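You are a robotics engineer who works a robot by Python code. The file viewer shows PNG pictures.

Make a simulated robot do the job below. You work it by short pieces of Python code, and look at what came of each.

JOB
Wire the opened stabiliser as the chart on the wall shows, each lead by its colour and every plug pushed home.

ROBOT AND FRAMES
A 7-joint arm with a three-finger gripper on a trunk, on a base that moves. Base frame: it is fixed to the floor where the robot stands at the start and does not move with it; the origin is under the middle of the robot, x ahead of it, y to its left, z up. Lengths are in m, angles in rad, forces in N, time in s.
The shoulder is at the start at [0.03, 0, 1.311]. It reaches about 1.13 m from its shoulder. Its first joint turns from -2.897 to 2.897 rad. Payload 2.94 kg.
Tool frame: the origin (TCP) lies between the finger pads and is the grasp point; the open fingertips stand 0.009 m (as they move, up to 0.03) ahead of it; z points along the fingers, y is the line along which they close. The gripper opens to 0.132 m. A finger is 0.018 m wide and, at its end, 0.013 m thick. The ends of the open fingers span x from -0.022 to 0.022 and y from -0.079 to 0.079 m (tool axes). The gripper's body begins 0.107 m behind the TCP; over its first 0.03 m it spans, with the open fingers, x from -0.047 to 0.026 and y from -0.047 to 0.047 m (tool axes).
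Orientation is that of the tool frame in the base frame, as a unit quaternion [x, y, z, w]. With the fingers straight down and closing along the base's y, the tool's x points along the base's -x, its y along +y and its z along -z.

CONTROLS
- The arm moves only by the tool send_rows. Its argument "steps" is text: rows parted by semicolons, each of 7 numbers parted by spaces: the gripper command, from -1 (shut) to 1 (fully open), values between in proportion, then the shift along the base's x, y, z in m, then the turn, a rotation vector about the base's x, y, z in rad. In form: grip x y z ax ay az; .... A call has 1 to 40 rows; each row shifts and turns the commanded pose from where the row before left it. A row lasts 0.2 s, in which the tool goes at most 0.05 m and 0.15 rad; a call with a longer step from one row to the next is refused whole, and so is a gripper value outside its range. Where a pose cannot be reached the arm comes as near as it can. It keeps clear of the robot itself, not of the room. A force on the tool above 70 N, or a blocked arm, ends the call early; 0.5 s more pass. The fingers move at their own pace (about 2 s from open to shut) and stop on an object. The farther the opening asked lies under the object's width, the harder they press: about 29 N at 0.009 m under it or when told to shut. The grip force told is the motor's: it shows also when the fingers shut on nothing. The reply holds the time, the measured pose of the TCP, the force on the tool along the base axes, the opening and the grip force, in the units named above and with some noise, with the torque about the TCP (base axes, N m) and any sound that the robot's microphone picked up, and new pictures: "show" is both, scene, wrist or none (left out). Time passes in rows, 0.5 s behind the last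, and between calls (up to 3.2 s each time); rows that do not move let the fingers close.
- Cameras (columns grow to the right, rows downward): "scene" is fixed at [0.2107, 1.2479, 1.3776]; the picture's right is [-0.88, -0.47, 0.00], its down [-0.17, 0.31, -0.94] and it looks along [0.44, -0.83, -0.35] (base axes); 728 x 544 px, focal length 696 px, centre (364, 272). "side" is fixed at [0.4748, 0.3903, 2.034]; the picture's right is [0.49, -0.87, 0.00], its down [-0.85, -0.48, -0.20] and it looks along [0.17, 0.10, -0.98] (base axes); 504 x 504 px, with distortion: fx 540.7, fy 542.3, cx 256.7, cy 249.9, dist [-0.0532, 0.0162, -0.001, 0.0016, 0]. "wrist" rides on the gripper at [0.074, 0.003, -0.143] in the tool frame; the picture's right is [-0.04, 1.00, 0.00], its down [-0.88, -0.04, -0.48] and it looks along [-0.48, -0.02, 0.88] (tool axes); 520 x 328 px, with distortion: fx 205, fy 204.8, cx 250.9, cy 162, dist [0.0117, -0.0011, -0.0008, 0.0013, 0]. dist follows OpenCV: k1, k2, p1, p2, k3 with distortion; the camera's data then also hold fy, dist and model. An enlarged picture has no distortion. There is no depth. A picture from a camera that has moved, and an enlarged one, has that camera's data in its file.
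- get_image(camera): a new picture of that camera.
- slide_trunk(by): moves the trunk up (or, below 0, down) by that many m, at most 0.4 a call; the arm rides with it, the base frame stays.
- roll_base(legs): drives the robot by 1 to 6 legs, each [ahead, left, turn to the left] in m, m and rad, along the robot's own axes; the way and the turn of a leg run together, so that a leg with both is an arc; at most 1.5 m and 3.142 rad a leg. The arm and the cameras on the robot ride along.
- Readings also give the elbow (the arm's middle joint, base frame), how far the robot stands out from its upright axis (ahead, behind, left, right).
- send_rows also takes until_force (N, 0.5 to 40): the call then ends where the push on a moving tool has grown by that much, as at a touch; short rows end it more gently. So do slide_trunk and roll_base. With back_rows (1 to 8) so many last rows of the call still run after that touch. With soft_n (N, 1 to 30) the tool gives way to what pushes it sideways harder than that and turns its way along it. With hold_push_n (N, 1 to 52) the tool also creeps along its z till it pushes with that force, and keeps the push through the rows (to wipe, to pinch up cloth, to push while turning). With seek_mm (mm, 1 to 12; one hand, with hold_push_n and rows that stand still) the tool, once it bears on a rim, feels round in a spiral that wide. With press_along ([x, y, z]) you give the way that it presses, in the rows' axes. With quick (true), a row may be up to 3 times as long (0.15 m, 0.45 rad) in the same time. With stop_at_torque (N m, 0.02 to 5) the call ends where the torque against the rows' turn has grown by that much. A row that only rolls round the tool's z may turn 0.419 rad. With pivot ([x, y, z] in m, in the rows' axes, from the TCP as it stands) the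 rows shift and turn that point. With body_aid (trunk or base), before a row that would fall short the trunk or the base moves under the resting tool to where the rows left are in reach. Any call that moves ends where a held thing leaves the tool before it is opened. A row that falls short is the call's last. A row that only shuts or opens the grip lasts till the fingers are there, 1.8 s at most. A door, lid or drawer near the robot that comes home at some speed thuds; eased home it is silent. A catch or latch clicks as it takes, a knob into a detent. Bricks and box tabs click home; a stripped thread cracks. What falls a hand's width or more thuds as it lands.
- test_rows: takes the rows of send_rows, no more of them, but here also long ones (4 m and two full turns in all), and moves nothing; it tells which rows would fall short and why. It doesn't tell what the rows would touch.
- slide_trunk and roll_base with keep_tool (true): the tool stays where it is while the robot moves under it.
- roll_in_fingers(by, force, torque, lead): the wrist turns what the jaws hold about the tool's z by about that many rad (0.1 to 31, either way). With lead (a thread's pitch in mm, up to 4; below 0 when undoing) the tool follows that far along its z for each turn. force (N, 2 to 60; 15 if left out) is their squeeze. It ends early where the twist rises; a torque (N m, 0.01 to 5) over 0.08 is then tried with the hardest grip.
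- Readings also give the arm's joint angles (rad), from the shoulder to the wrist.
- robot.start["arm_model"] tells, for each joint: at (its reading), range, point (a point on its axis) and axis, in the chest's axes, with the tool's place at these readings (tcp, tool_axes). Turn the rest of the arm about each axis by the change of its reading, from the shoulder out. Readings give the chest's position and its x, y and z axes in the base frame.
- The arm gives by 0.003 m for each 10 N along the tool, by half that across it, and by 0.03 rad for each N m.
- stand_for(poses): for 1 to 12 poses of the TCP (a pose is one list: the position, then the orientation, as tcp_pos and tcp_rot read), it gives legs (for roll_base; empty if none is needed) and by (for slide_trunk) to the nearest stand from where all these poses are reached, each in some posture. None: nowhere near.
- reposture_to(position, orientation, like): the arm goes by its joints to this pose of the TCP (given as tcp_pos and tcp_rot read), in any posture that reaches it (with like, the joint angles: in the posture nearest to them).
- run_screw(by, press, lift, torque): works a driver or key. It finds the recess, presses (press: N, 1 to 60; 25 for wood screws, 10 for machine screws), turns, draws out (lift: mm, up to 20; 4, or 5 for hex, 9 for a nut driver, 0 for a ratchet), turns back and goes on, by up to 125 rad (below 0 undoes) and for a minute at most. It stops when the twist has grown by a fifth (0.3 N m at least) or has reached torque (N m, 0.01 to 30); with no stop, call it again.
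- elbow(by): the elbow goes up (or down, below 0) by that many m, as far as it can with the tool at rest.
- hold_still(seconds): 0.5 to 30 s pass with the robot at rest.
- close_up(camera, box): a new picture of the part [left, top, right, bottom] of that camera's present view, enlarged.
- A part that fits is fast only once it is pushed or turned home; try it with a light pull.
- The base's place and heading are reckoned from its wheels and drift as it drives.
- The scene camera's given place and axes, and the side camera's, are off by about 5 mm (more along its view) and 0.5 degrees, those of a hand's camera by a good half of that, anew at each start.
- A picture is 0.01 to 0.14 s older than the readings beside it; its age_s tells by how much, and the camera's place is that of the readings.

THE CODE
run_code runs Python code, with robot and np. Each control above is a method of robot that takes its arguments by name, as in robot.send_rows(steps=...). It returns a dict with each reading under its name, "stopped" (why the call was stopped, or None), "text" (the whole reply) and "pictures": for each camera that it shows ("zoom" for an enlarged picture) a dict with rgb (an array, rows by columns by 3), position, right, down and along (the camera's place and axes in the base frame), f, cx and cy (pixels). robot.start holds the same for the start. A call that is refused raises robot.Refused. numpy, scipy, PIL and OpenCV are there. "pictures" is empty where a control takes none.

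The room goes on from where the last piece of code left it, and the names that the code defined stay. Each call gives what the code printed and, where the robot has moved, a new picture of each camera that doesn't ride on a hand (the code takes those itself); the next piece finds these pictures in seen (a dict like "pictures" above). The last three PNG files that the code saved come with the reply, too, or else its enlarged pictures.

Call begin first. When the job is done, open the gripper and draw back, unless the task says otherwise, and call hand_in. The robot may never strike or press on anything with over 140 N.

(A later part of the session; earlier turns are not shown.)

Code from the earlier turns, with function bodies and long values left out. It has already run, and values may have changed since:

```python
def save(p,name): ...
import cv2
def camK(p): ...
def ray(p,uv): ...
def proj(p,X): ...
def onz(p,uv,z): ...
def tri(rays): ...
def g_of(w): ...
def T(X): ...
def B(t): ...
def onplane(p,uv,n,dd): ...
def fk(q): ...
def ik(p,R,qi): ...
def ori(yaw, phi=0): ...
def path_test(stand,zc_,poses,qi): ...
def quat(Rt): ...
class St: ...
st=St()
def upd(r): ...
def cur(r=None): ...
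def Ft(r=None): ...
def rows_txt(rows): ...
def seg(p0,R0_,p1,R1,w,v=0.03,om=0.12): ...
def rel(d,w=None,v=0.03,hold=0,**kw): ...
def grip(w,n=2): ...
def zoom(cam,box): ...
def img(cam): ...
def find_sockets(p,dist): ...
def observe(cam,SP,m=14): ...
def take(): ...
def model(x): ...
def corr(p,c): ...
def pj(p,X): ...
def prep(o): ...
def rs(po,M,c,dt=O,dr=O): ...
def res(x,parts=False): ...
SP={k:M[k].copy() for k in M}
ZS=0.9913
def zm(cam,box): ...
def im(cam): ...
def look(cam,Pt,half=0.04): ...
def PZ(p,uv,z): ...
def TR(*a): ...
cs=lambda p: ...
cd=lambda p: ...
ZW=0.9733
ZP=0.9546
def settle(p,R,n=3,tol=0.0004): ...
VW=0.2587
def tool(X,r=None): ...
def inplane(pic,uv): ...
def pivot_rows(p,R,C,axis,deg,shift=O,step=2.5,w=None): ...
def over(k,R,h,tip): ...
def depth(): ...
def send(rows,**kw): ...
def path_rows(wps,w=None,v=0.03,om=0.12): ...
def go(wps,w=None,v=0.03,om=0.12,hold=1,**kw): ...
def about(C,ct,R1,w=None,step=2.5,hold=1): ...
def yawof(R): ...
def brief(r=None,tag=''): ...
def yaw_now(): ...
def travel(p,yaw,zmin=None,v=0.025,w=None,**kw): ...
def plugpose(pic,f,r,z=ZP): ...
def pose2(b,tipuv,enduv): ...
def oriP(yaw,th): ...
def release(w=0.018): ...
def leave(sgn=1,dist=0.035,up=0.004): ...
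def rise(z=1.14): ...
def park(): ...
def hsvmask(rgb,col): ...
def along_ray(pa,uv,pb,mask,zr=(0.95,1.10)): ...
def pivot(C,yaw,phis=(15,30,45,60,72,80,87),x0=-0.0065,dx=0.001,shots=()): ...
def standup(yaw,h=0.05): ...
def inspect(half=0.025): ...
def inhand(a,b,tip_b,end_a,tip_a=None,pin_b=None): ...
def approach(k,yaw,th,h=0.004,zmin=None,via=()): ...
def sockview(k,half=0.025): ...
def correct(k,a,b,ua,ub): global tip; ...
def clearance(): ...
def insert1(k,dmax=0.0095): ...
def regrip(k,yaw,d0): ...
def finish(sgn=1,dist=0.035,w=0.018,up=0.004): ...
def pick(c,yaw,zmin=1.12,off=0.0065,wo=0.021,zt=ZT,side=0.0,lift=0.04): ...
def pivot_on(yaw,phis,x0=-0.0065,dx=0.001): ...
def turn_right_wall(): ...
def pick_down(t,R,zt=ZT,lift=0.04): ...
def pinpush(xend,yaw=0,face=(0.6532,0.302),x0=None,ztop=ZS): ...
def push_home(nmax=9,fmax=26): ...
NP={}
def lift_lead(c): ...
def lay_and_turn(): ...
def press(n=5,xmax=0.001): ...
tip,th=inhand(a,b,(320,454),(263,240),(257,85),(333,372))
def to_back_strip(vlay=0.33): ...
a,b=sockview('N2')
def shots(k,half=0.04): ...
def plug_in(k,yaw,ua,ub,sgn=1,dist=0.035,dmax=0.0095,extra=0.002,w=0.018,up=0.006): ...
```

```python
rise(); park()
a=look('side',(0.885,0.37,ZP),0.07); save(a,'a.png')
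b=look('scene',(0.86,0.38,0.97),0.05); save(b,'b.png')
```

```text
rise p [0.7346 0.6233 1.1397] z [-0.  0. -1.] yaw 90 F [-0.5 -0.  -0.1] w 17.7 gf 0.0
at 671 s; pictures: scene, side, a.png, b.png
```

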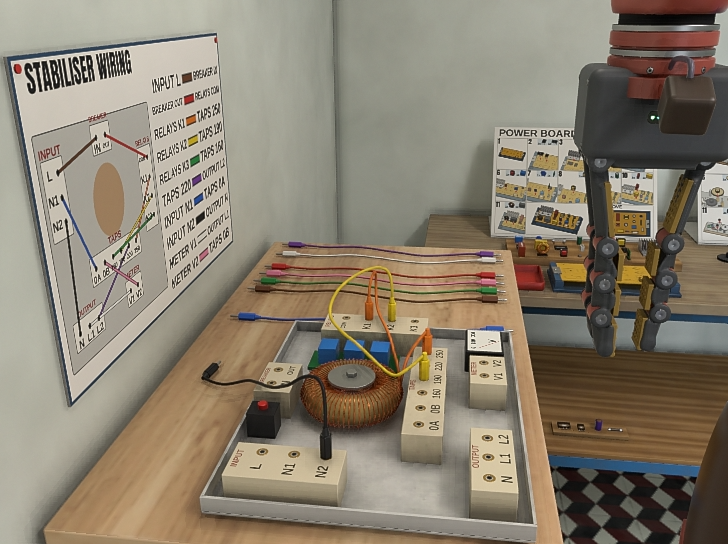

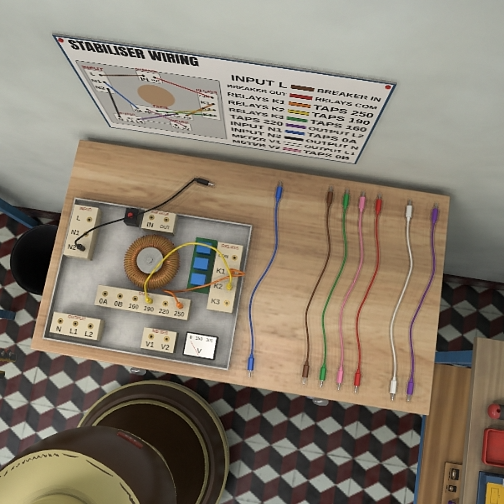

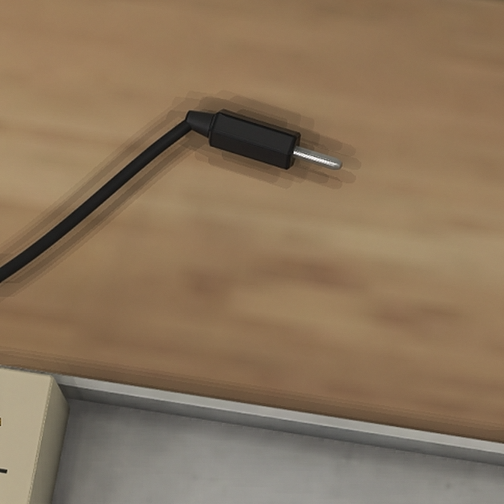

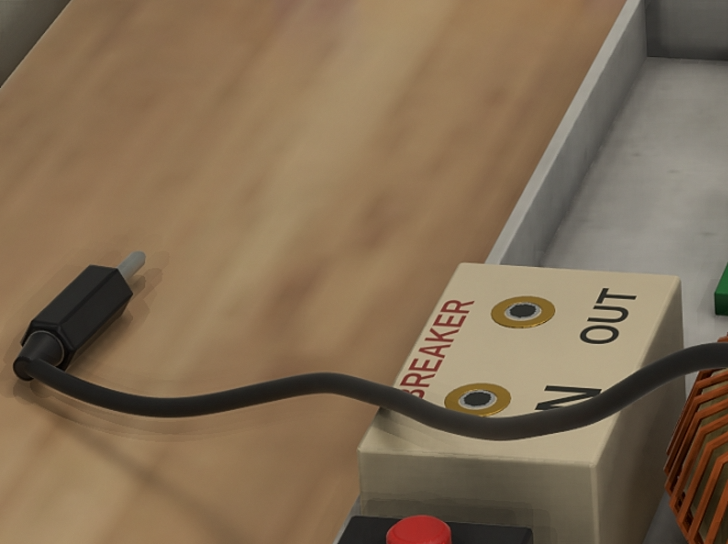

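```python
pc,py=plugpose(a,(296,151),(212,125))
print('back wall',PZ(a,(100,387),ZW),PZ(a,(480,441),ZW),PZ(b,(560,140),ZW),'breaker face',PZ(a,(53,377),ZS),PZ(b,(460,263),ZS),PZ(b,(682,277),ZS))
travel((0.84,0.42,1.16),py,zmin=1.16)
ok=pick(pc,py,zmin=1.10,wo=0.019)
if ok:
    travel((0.855,0.40,1.10),py,v=0.015,until_force=4); travel((0.845,0.39,1.10),90,v=0.015); travel((0.8365,0.372,1.035),90,v=0.012,until_force=4); brief()
    C_=np.array([0.8365,0.365,ZW+0.0055+0.02]); print(robot.test_rows(steps=rows_txt(about(C_-[0,0,0.02],[-0.0055,0,0.024],ori(90,78),step=4)))['text'])
a,b=inspect(0.05)
```

```text
plug len 24.9 [0.9179 0.3754 0.9546] yaw 261.2
back wall [0.8355 0.4014 0.9733] [0.8369 0.2968 0.9733] [0.8353 0.3298 0.9733] breaker face [0.8319 0.4111 0.9913] [0.8318 0.4128 0.9913] [0.7922 0.4131 0.9913]
table p [0.9176 0.3709 0.9795] z [-0. -0. -1.] yaw 261 F [0.3 0.3 0.3] w 19.4 gf 0.0 STOP:stopped in row 7: the force on the tool changed by as much a
grip p [0.9164 0.3687 0.9788] z [-0.01  0.   -1.  ] yaw 261 F [-0.1 -0.1  0. ] w 11.4 gf 17.0 
 p [0.8368 0.3725 1.0346] z [ 0.  0. -1.] yaw 90 F [-0.4  0.4  0. ] w 11.4 gf 17.5 
every row is in reach
at 701 s; pictures: scene, side, b.png, c.png
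```

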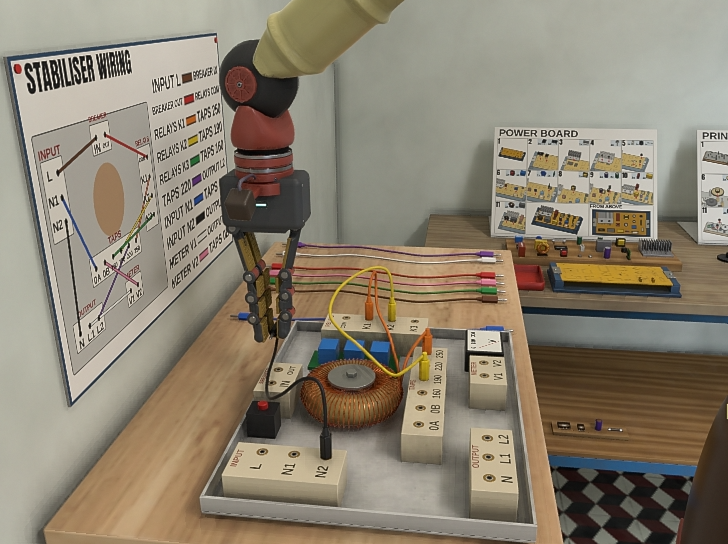

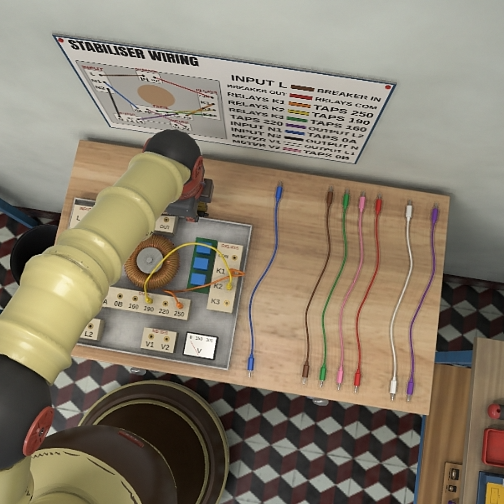

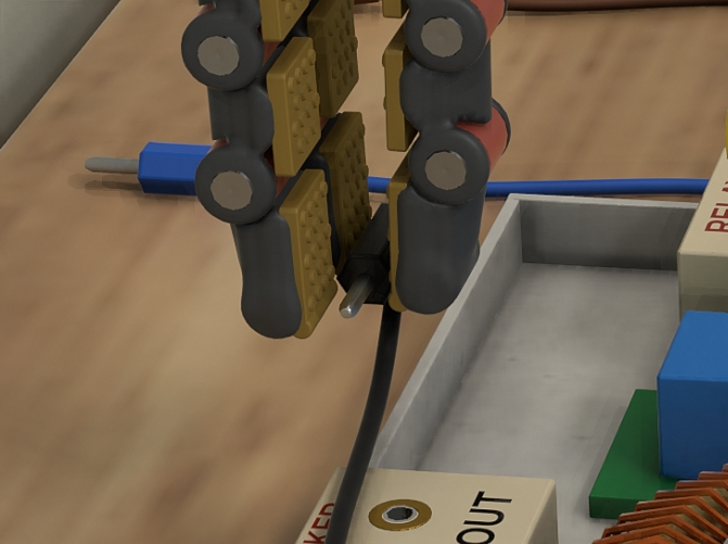

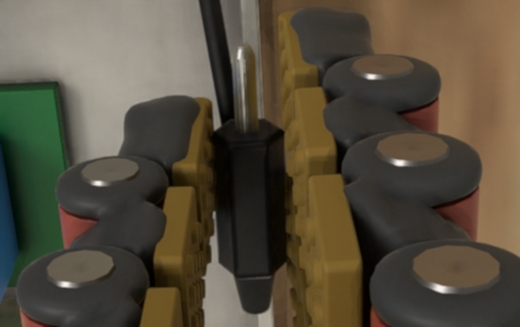

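```python
UB=0.836
def turn_back_wall(v=0.365):
    ok=pivot((UB,v),90,phis=(20,40,55,67,76))
    if ok:
        press(n=4,xmax=-0.001); p,R=cur(); a=look('wrist',p+R@[0,0,0.02],0.03); save(a,'a.png'); standup(90)
    return ok
ok=turn_back_wall()
if ok: travel((0.82,0.39,1.075),180,v=0.015); brief()
a,b=inspect(0.03)
```

```text
wall [-6.8  0.  24.2] p [0.836  0.3718 1.003 ] z [ 0.  0. -1.] yaw 90 F [ 0.  -0.5 -0.3] w 11.4 gf 17.2 STOP:stopped in row 11: the force on the tool changed by as much 
  phi 20 [-7.5 -0.4 26.8] F [-0.4  1.8  4.2] w 11.4 9.9 
  phi 40 [-6.2 -0.5 24.9] F [-0.6  0.3  2.1] w 11.4 9.4 
  phi 55 [-5.8  0.5 25.1] F [0.2 0.9 3. ] w 11.4 9.6 
  phi 67 [-4.2  0.4 25.6] F [-0.1 -0.7  1.9] w 11.4 9.1 
  phi 76 [-4.6  1.  24.4] F [-1.3  0.3  1.3] w 11.4 8.9 
  press [-4.1  1.2 23.7] F [-1.2 -0.7  2.9] w 11.4 8.9
  press [-2.5 -2.7 23.2] F [-0.7 -0.1  2.2] w 11.4 9.1
  press [ 0.6 -0.5 21.6] F [ 0.5 -0.1  2.3] w 11.4 9.5
up p [0.838  0.3632 1.0506] z [ 0.  0. -1.] yaw 90 F [-1.1  0.2 -0.9] w 11.4 gf 28.5 
 p [0.8207 0.3902 1.074 ] z [-0.01 -0.   -1.  ] yaw 180 F [-0.  -0.4 -0.5] w 11.4 gf 29.4
at 728 s; pictures: scene, side, a.png, b.png, c.png
```

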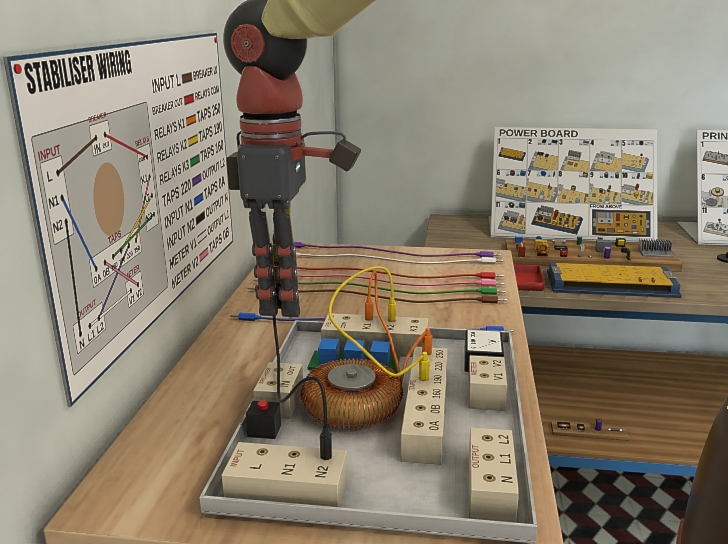

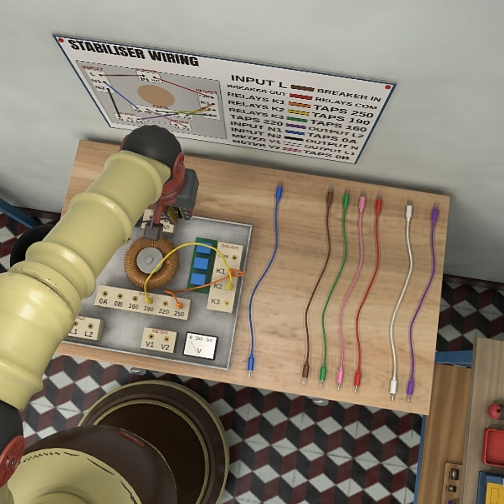

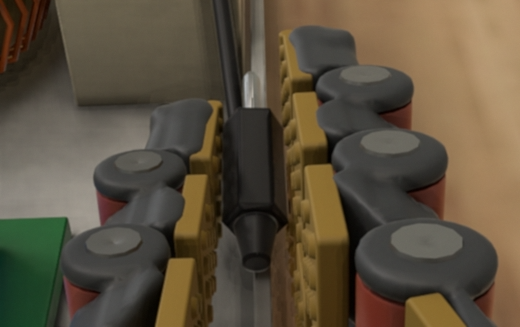

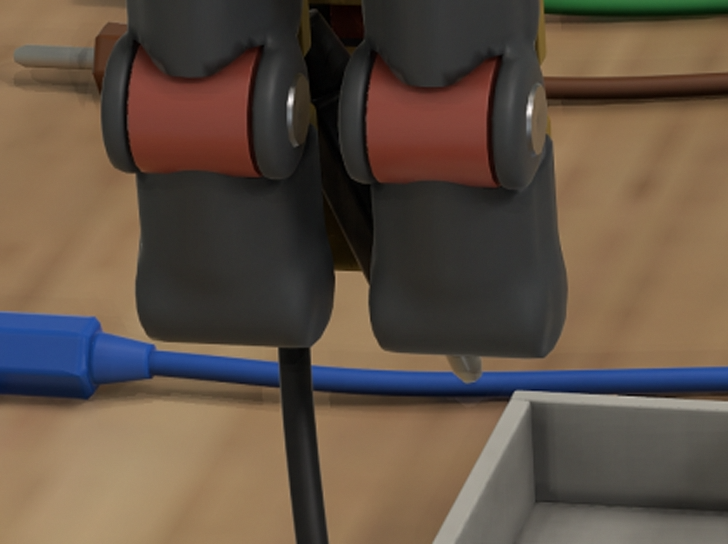

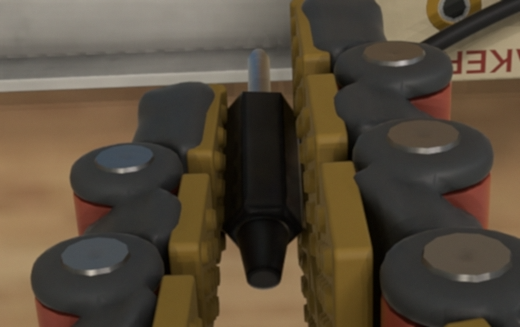

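```python
tip,th=inhand(a,b,(471,381),(264,277),(259,50))
pinpush(0.0055,yaw=180,face=(0.8393,0.375),ztop=ZW); rel([0,0,0.03]); a,b=inspect()
```

```text
tri tip [11.7  0.3 37.6] [0.0002 0.0002]
tip [11.4  0.  37.7] end [-5.3  0.3 -5.1] theta 21.3
push p [0.847  0.3752 1.0052] z [ 0. -0. -1.] yaw 180 F [ 1.1 -0.6 -0.5] w 10.6 gf 6.4 
push p [0.8448 0.3756 1.0067] z [ 0. -0. -1.] yaw 180 F [ 0.5 -0.7 -0.5] w 10.4 gf 5.0
at 740 s; pictures: scene, side, b.png, c.png
```

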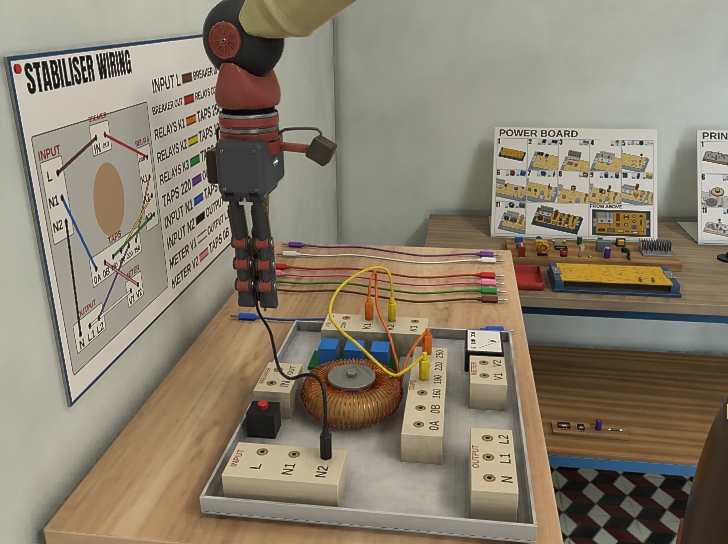

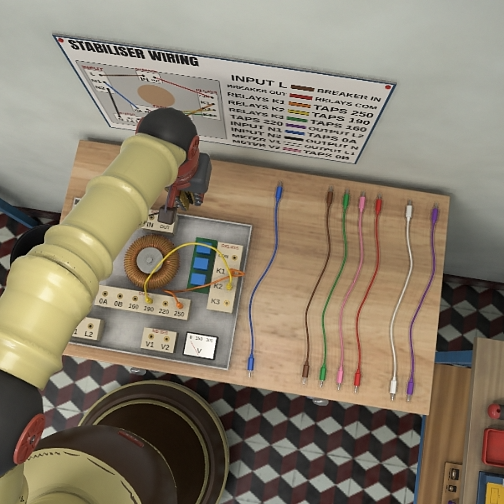

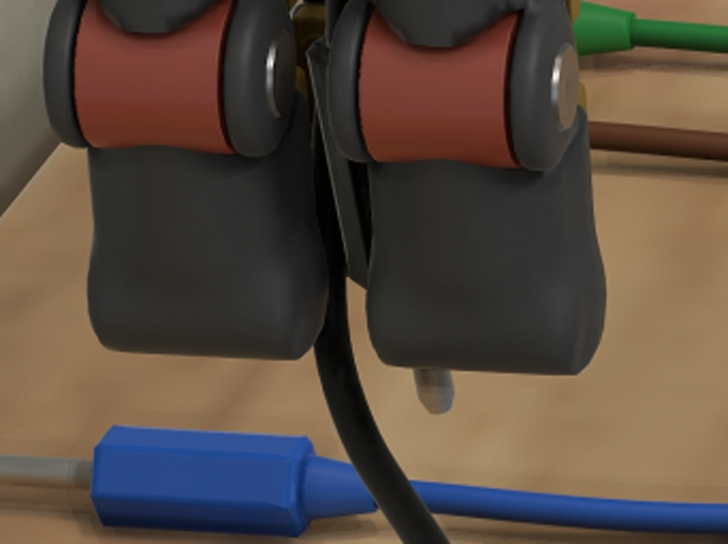

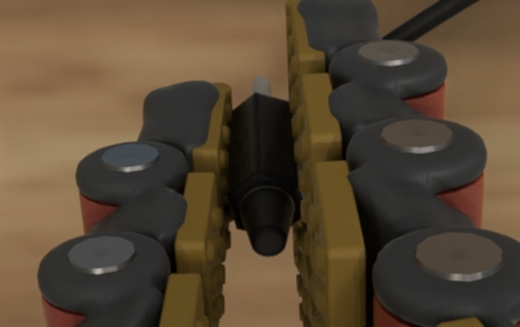

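```python
tip,th=inhand(a,b,(438,414),(268,240),(263,81))
approach('N',180,th,via=[((0.82,0.45,1.16),200),((0.76,0.55,1.265),200),((0.67,0.65,1.24),160),((0.60,0.72,1.15),135),((0.56,0.67,1.09),155),((0.56,0.61,1.075),175)]); a,b=sockview('N',0.03)
```

```text
tri tip [ 6.4  0.8 38.6] [0.0001 0.0001]
tip [ 6.2  0.  39. ] end [ 1.2  1.2 -6.7] theta 6.2
over p [0.5885 0.5937 1.0343] z [ 0.11 -0.   -0.99] yaw 180 F [-0.3 -0.1 -0.6] w 10.3 gf 29.2 
tip err [-0.5  0.2  3.4]
at 775 s; pictures: scene, side, b.png, c.png
```

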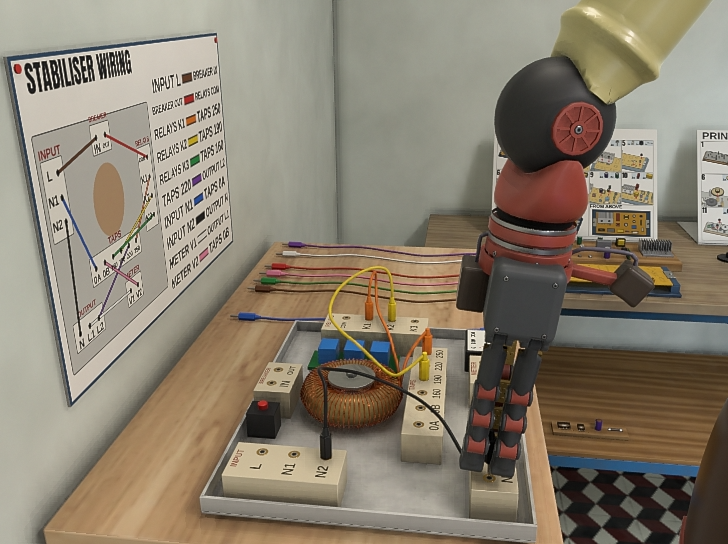

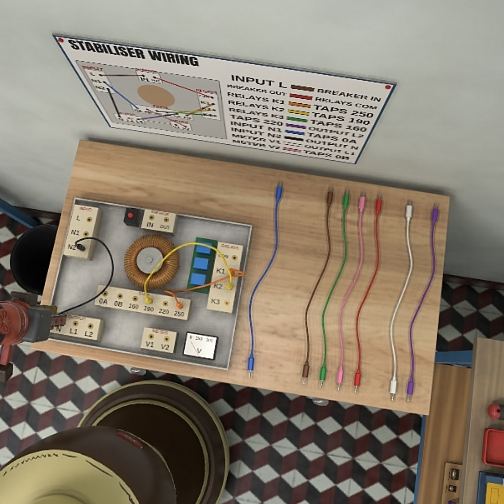

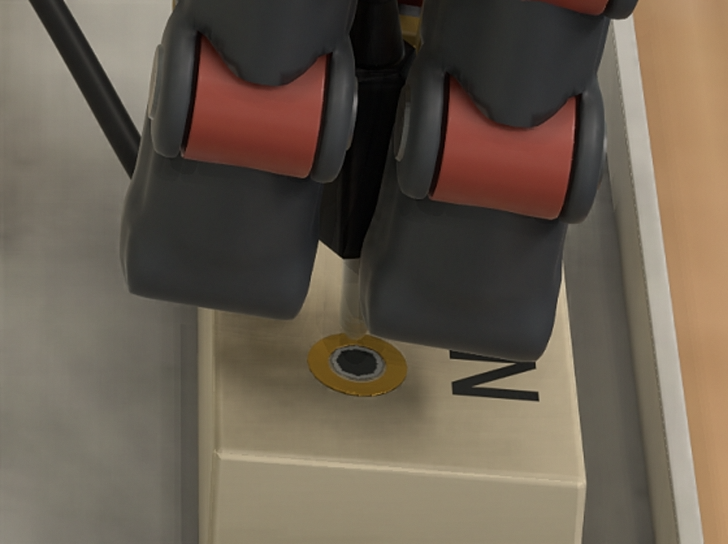

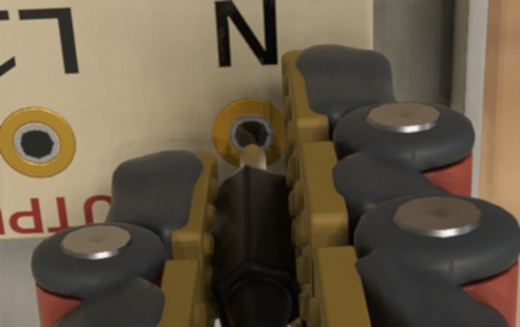

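```python
rel([0,0,0.05],v=0.01)
for p_,y_ in [((0.58,0.70,1.12),145),((0.63,0.82,1.10),115),((0.74,0.87,1.09),90)]:
    r=travel(p_,y_,v=0.012,until_force=2.5); brief()
s1=im('scene'); save(s1['rgb'][200:544,100:600],'a.png')
approach('N',180,th,via=[((0.70,0.78,1.09),110),((0.62,0.67,1.08),160)]); a,b=sockview('N',0.03)
```

```text
p [0.579  0.6996 1.1216] z [-0. -0. -1.] yaw 145 F [-0.1  0.1  0.6] w 10.3 gf 28.8 
 p [0.6299 0.8203 1.0984] z [-0. -0. -1.] yaw 115 F [0.5 0.5 0. ] w 10.3 gf 29.1 
 p [0.7386 0.8689 1.0879] z [ 0.  0. -1.] yaw 90 F [ 0.2 -0.1 -0.9] w 10.3 gf 29.2 
over p [0.5883 0.5925 1.0339] z [ 0.11  0.   -0.99] yaw 180 F [0.  0.6 0.3] w 10.3 gf 29.4 
tip err [-0.5 -0.9  3. ]
at 808 s; pictures: scene, side, a.png, b.png, c.png
```

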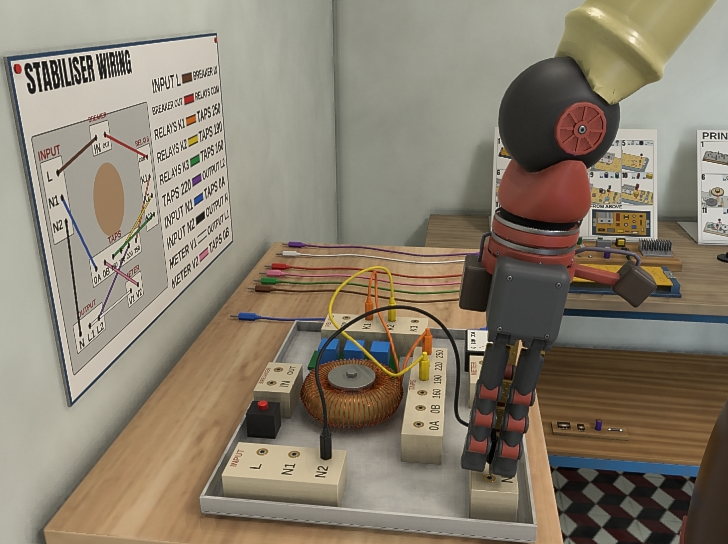

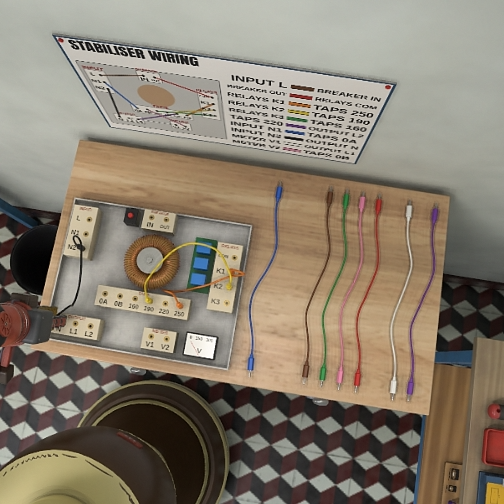

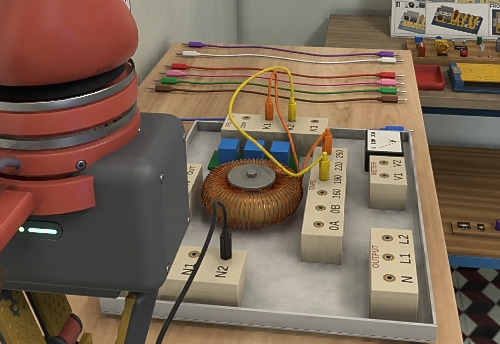

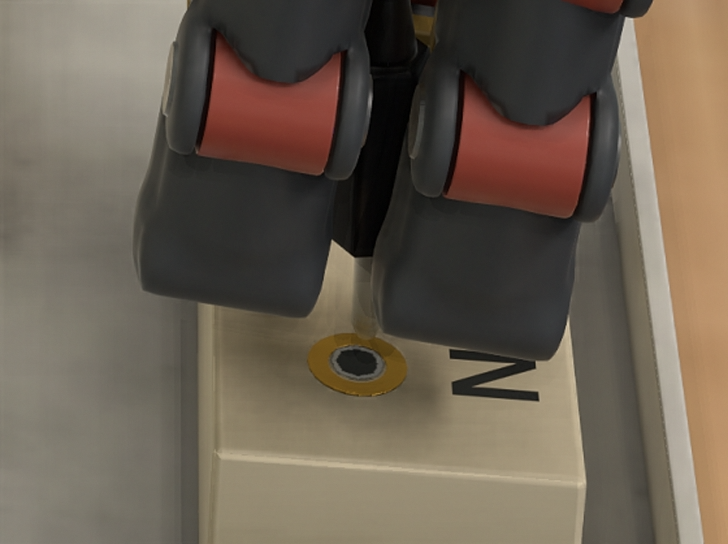

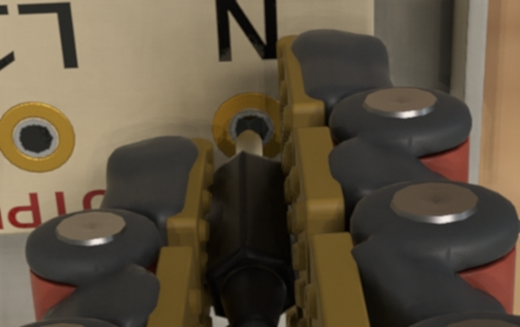

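```python
ok=plug_in('N',180,(249,136),(366,336),dist=0.045,dmax=0.008); shots('N')
```

```text
tip-sock [-1.  -1.5  2.3] [0.0002 0.0002] tool [ 6.8 -0.6 39.7]
now [ 0.3 -0.4 -0.1]
  d 2.7 clr 6.5 [-0.3  0.1] F [-0.4  0.  -0.2] 
  d 4.6 clr 4.6 [-0.6 -0.5] F [-1.5 -2.   4.2] 
  d 6.6 clr 2.6 [-0.5 -1.3] F [-1.6 -2.6  3.9] 
  d 8.7 clr 0.6 [-2.4 -1.6] F [-4.  -2.2  4.5] 
regrip p [0.5856 0.5951 1.034 ] z [ 0.  0. -1.] yaw 180 F [-0.1  0.8 -2.2] w 15.4 gf 0.6 
grip p [0.5875 0.5935 1.0335] z [ 0.   -0.01 -1.  ] yaw 180 F [ 0.4 -3.3 -0.5] w 8.1 gf 28.7 
   >> ['heard: snap']
  push dz/F 0.1/4 0.8/8 4.8/9 7.1/10 7.2/15 7.3/18 7.4/23 Fxy [-3.2 -5.6] clr 5.3
home True
open p [0.588  0.5907 1.0259] z [-0.01  0.   -1.  ] yaw 180 F [ 0.2  1.  -1. ] w 17.7 gf 0.0 
side p [0.5438 0.5913 1.0314] z [ 0.  0. -1.] yaw 180 F [-0.1  0.3  0.4] w 17.7 gf 0.2
at 828 s; pictures: scene, side, a.png, b.png, c.png
```

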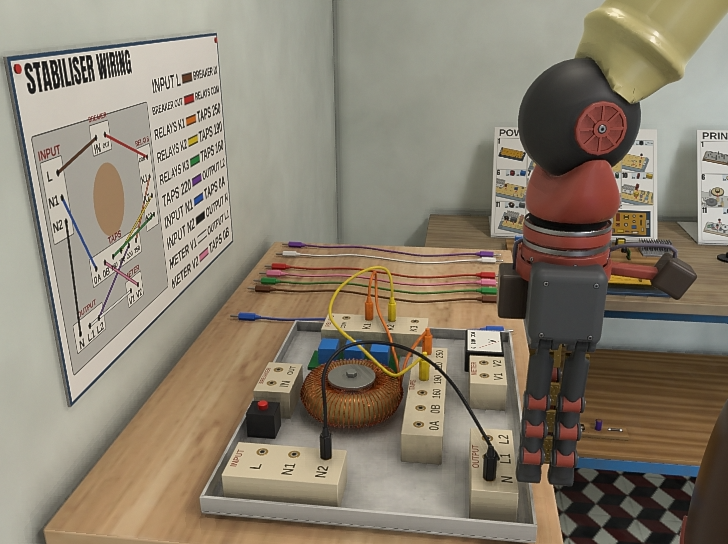

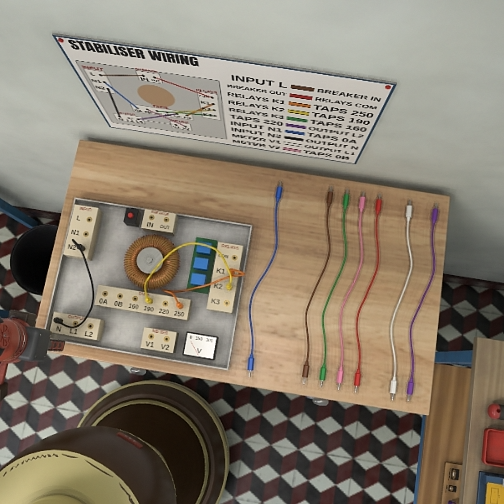

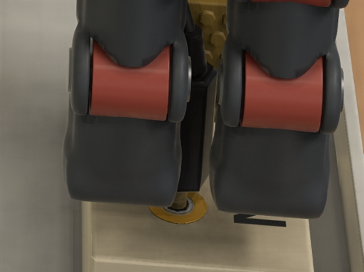

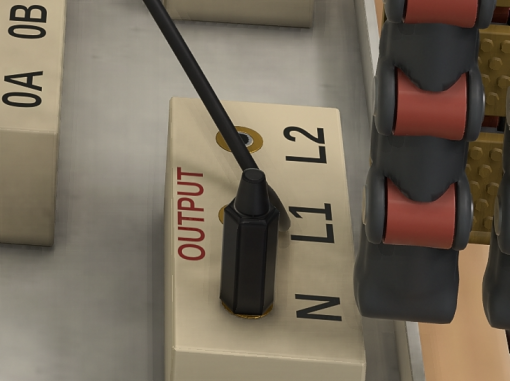

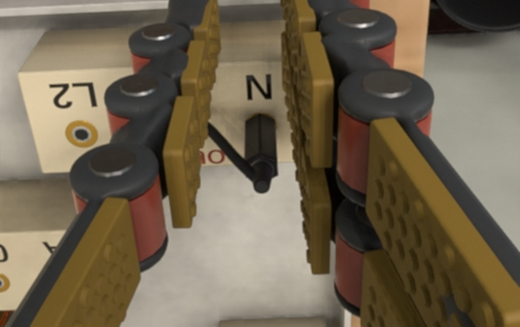

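```python
rise(1.17); travel((0.50,0.20,1.2),180,v=0.04); travel((0.60,-0.05,1.2),180,v=0.04)
a=look('side',(0.66,0.56,1.03),0.11); save(a,'a.png')
b=look('scene',(0.66,0.56,1.04),0.08); save(b,'b.png')
```

```text
rise p [0.5438 0.5907 1.1708] z [ 0.  0. -1.] yaw 180 F [ 0.2 -0.1 -0.3] w 17.7 gf 0.0
at 840 s; pictures: scene, side, a.png, b.png
```

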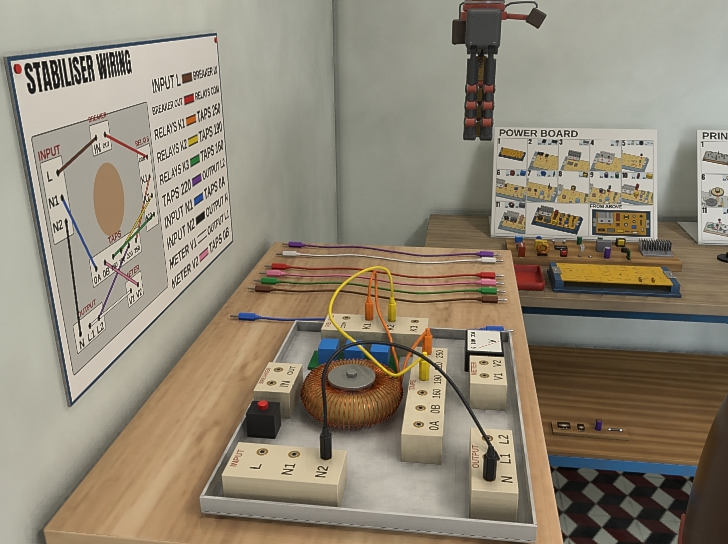

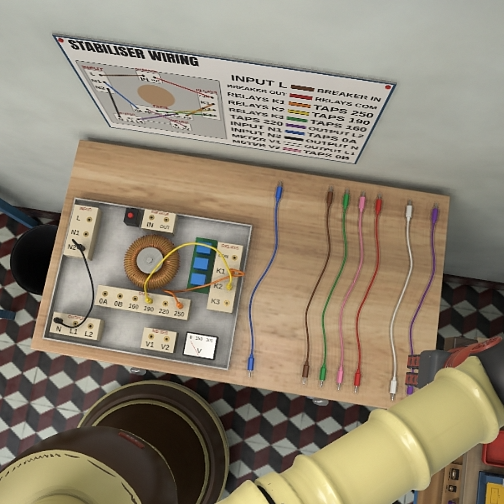

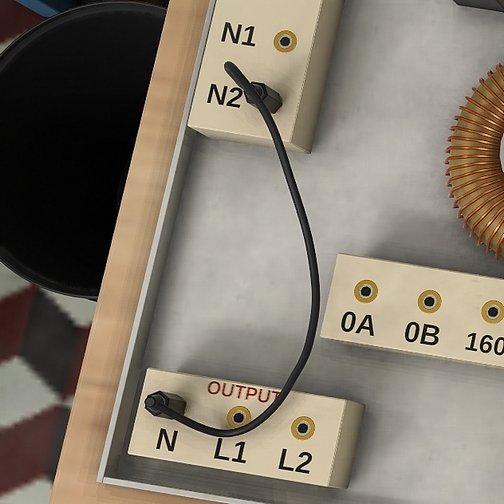

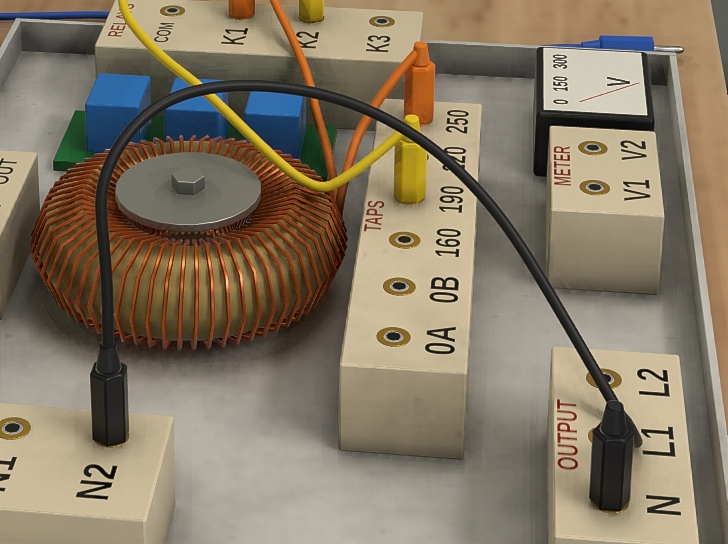

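```python
m=b['rgb'].max(2)<62
for uv in [(225,433),(265,418),(295,380),(312,330),(315,280),(305,230),(285,165)]: print(uv,along_ray(a,uv,b,m,zr=(0.99,1.15)))
```

```text
(225, 433) [[0.579, 0.567, 0.995], [0.579, 0.544, 1.062], [0.579, 0.542, 1.066], [0.579, 0.534, 1.09]]
(265, 418) [[0.589, 0.549, 1.0], [0.588, 0.524, 1.076]]
(295, 380) [[0.607, 0.532, 1.022], [0.607, 0.531, 1.025], [0.606, 0.516, 1.071], [0.605, 0.511, 1.089]]
(312, 330) [[0.629, 0.521, 1.048], [0.628, 0.52, 1.05], [0.627, 0.51, 1.082]]
(315, 280) [[0.653, 0.538, 1.004], [0.652, 0.533, 1.02], [0.651, 0.529, 1.034], [0.649, 0.519, 1.065]]
(305, 230) [[0.674, 0.544, 1.016], [0.673, 0.541, 1.025], [0.673, 0.54, 1.03], [0.673, 0.539, 1.032], [0.672, 0.536, 1.04], [0.672, 0.535, 1.043], [0.668, 0.524, 1.077]]
(285, 165) [[0.703, 0.562, 1.01], [0.698, 0.549, 1.048], [0.695, 0.54, 1.074], [0.693, 0.535, 1.087]]
at 840 s; pictures: none, as the robot has not moved
```

```python
st.heard=[]
travel((0.64,0.52,1.14),180,zmin=1.18,w=0.026,v=0.04)
go([((0.64,0.52,1.080),ori(180))],v=0.006,until_force=3)
grip(0.001,3); brief()
if st.r['grip_width']>0.0015:
    r=go([((0.645,0.555,1.125),None),((0.65,0.60,1.135),None),((0.655,0.66,1.10),None),((0.655,0.695,1.045),None),((0.655,0.70,1.02),None)],v=0.006,until_force=3); brief()
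    grip(0.03,2)
p,R=cur(); b=look('scene',p+[0,0,-0.01],0.07); save(b,'b.png')
```

```text
p [0.6404 0.5217 1.0808] z [-0. -0. -1.] yaw 180 F [-0.1  0.1 -0. ] w 2.2 gf 29.1 
 p [0.6564 0.6999 1.0207] z [-0. -0. -1.] yaw 180 F [-1.2 -0.5  0.3] w 2.2 gf 28.8
at 862 s; pictures: scene, side, b.png
```

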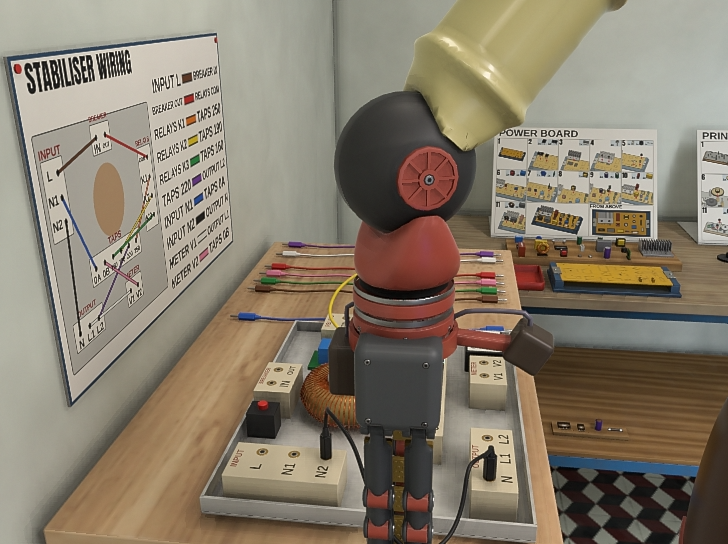

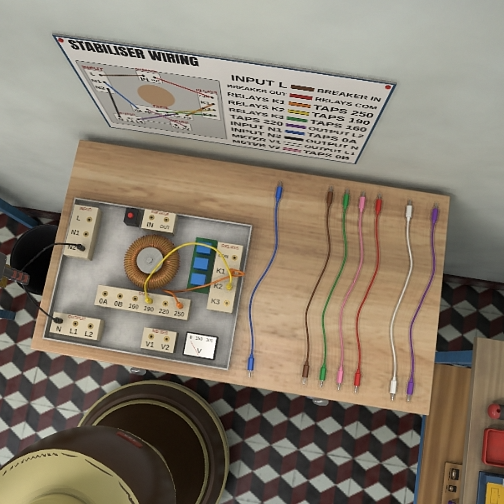

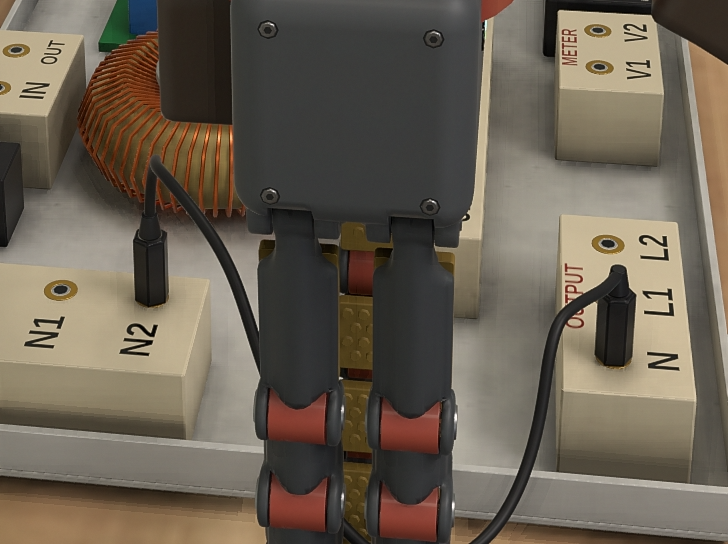

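```python
p,R=cur(); a=look('wrist',p+R@[0,0,0.025],0.06); save(a,'a.png'); brief()
rel([0,-0.008,0],v=0.003)
ok=rise(1.15); print(st.heard)
s1=im('scene'); save(s1['rgb'][300:544,180:600],'b.png')
```

```text
p [0.6547 0.6993 1.0215] z [-0. -0. -1.] yaw 180 F [ 0.1 -0.3 -0. ] w 30.4 gf 0.0 
rise p [0.6556 0.6919 1.1525] z [-0. -0. -1.] yaw 180 F [0.3 0.2 0.7] w 30.4 gf 0.1 
[]
at 869 s; pictures: scene, side, a.png, b.png
```

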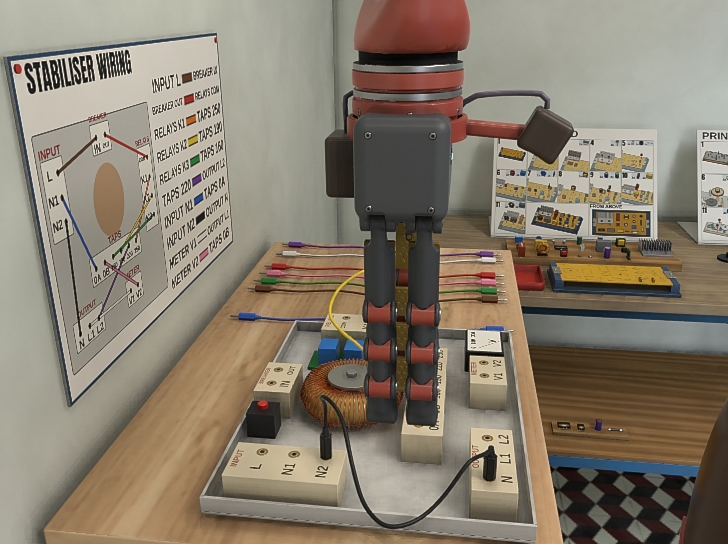

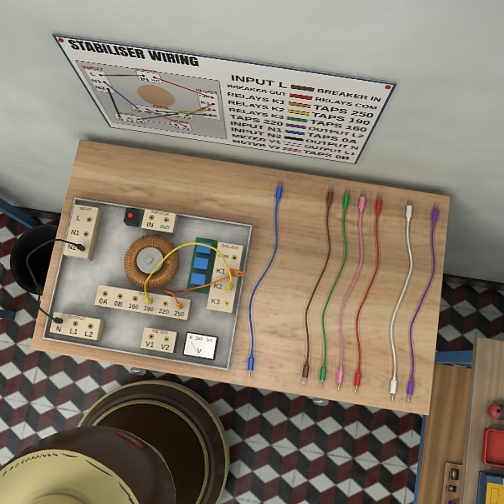

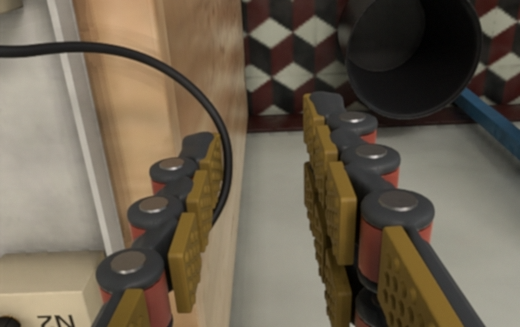

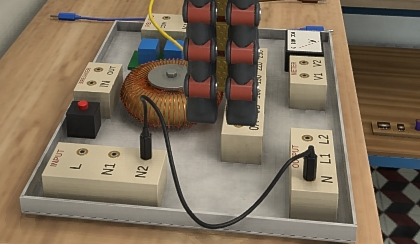

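```python
pc,py=NP['blue']; ok=pick(pc,py,zmin=1.17,wo=0.019)
def direct_turn():
    travel((0.58,0.18,1.09),150,zmin=1.07,v=0.02); travel((0.59,0.20,1.10),100,v=0.02); travel((0.62,VW,1.03),0,zmin=1.08,v=0.02)
    return turn_right_wall()
if ok: ok=direct_turn()
a,b=inspect()
```

```text
table p [0.5597 0.2166 0.98  ] z [ 0.  0. -1.] yaw 183 F [-0.1 -0.5 -0.6] w 19.2 gf 0.0 STOP:stopped in row 8: the force on the tool changed by as much a
grip p [0.5601 0.2171 0.9791] z [ 0.  0. -1.] yaw 183 F [-0.  -0.2  0.2] w 11.7 gf 16.9 
wall [-8.8  0.2 23.4] p [0.624  0.2589 1.0021] z [-0.01 -0.   -1.  ] yaw 360 F [0.6 0.6 1.6] w 11.7 gf 17.1 STOP:stopped in row 10: the force on the tool changed by as much 
  phi 20 [-7.2  1.  23.1] F [-1.6 -0.9  1.5] w 11.7 6.9 
  phi 40 [-6.2  1.4 22.1] F [-0.7 -0.3  0.7] w 11.7 7.4 
  phi 60 [-6.4  1.6 22.4] F [-0.2 -0.5 -0.4] w 11.1 5.6 
  phi 74 [-5.9 -1.8 23.2] F [ 0.5 -0.6 -0.2] w 10.1 4.6 
  phi 84 [-5.   0.2 23.4] F [ 1.  -0.7  1. ] w 10.1 4.6 
  press [-5.2 -0.4 22.1] F [ 0.3 -1.3  2.5] w 10.1 4.2
  press [-2.9  0.  21.1] F [ 0.9 -0.3  3.3] w 10.1 4.9
  press [-2.6 -0.1 22.4] F [ 1.1 -0.4  4.8] w 10.1 4.7
  press [-0.7 -0.3 21.5] F [1.  0.1 5.2] w 10.1 4.4
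  press [-0.3 -0.6 21.5] F [ 0.1 -0.5  9.4] w 10.4 4.4
up p [0.6146 0.2593 1.051 ] z [-0.    0.01 -1.  ] yaw 360 F [0.1 0.1 0.1] w 7.1 gf 29.1
at 917 s; pictures: scene, side, a.png, b.png, c.png
```

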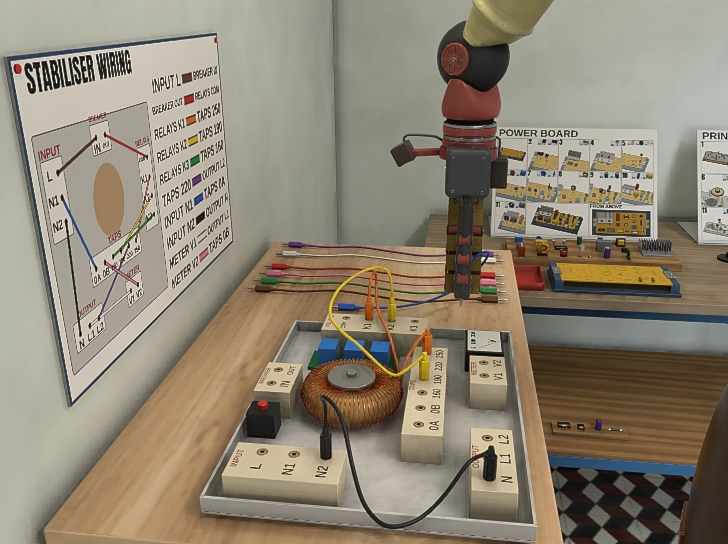

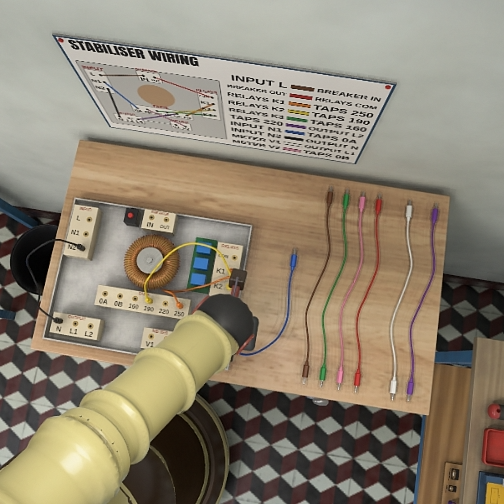

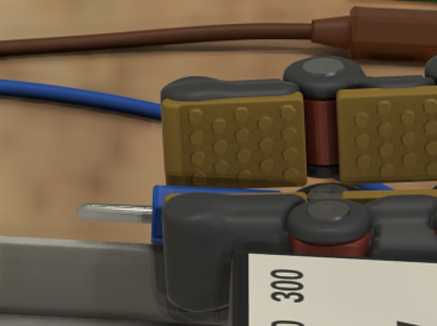

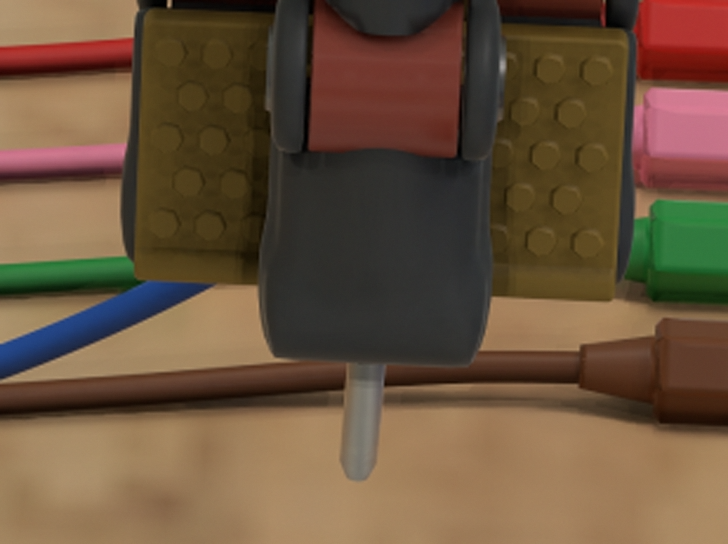

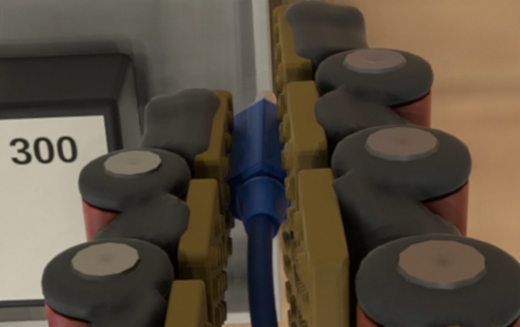

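```python
def inhand(a,b,tip_b,end_a,tip_a=None):
    t=inplane(b,tip_b)
    if tip_a is not None:
        X,e=TR(a,tip_a,b,tip_b); t=tool(X)
    c,v=ray(a,end_a); p,R=cur(); c=tool(T(c)); v=R.T@T(v)
    k=(t-c)@v; h=np.linalg.norm(t-c-k*v); e=c+v*(k-np.sqrt(max(0,0.046**2-h*h))); d=t-e
    th=np.degrees(np.arctan2(d[0],d[2])); print('tip',(t*1000).round(1),'end',(e*1000).round(1),'theta %.1f'%th, 'psi %.1f'%np.degrees(np.arctan2(d[1],d[2])))
    return t,th
tip,th=inhand(a,b,(358,481),(262,226),(268,93)); tip[0]+=0.0015
def to_back_strip(vlay=0.33,u=0.865):
    for p_,y_ in [((0.66,0.19,1.15),45),((0.72,0.19,1.33),90),((0.85,0.22,1.33),90),((u,vlay+0.05,1.33),90)]:
        r=travel(p_,y_,v=0.015)
    upd(robot.hold_still(seconds=1.5))
    go([((u,vlay+0.05,1.262),ori(90)),((u+0.005,vlay+0.11,1.22),ori(90)),((u+0.005,vlay+0.18,1.15),ori(90))],v=0.012); brief()
to_back_strip()
approach('N1',90,th,via=[((0.80,0.57,1.10),90)]); a,b=sockview('N1')
```

```text
tip [ 0.3  1.6 46.9] end [-0.9  0.2  0.9] theta 1.5 psi 1.8
 p [0.8693 0.5111 1.1487] z [ 0.  0. -1.] yaw 90 F [ 1.  -0.2  0. ] w 7.1 gf 28.5 
over p [0.7618 0.579  1.0412] z [-0.   -0.03 -1.  ] yaw 90 F [-0.2 -0.7 -0.6] w 7.1 gf 29.1 
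tip err [ 0.3 -1.7  3. ]
at 944 s; pictures: scene, side, b.png, c.png
```

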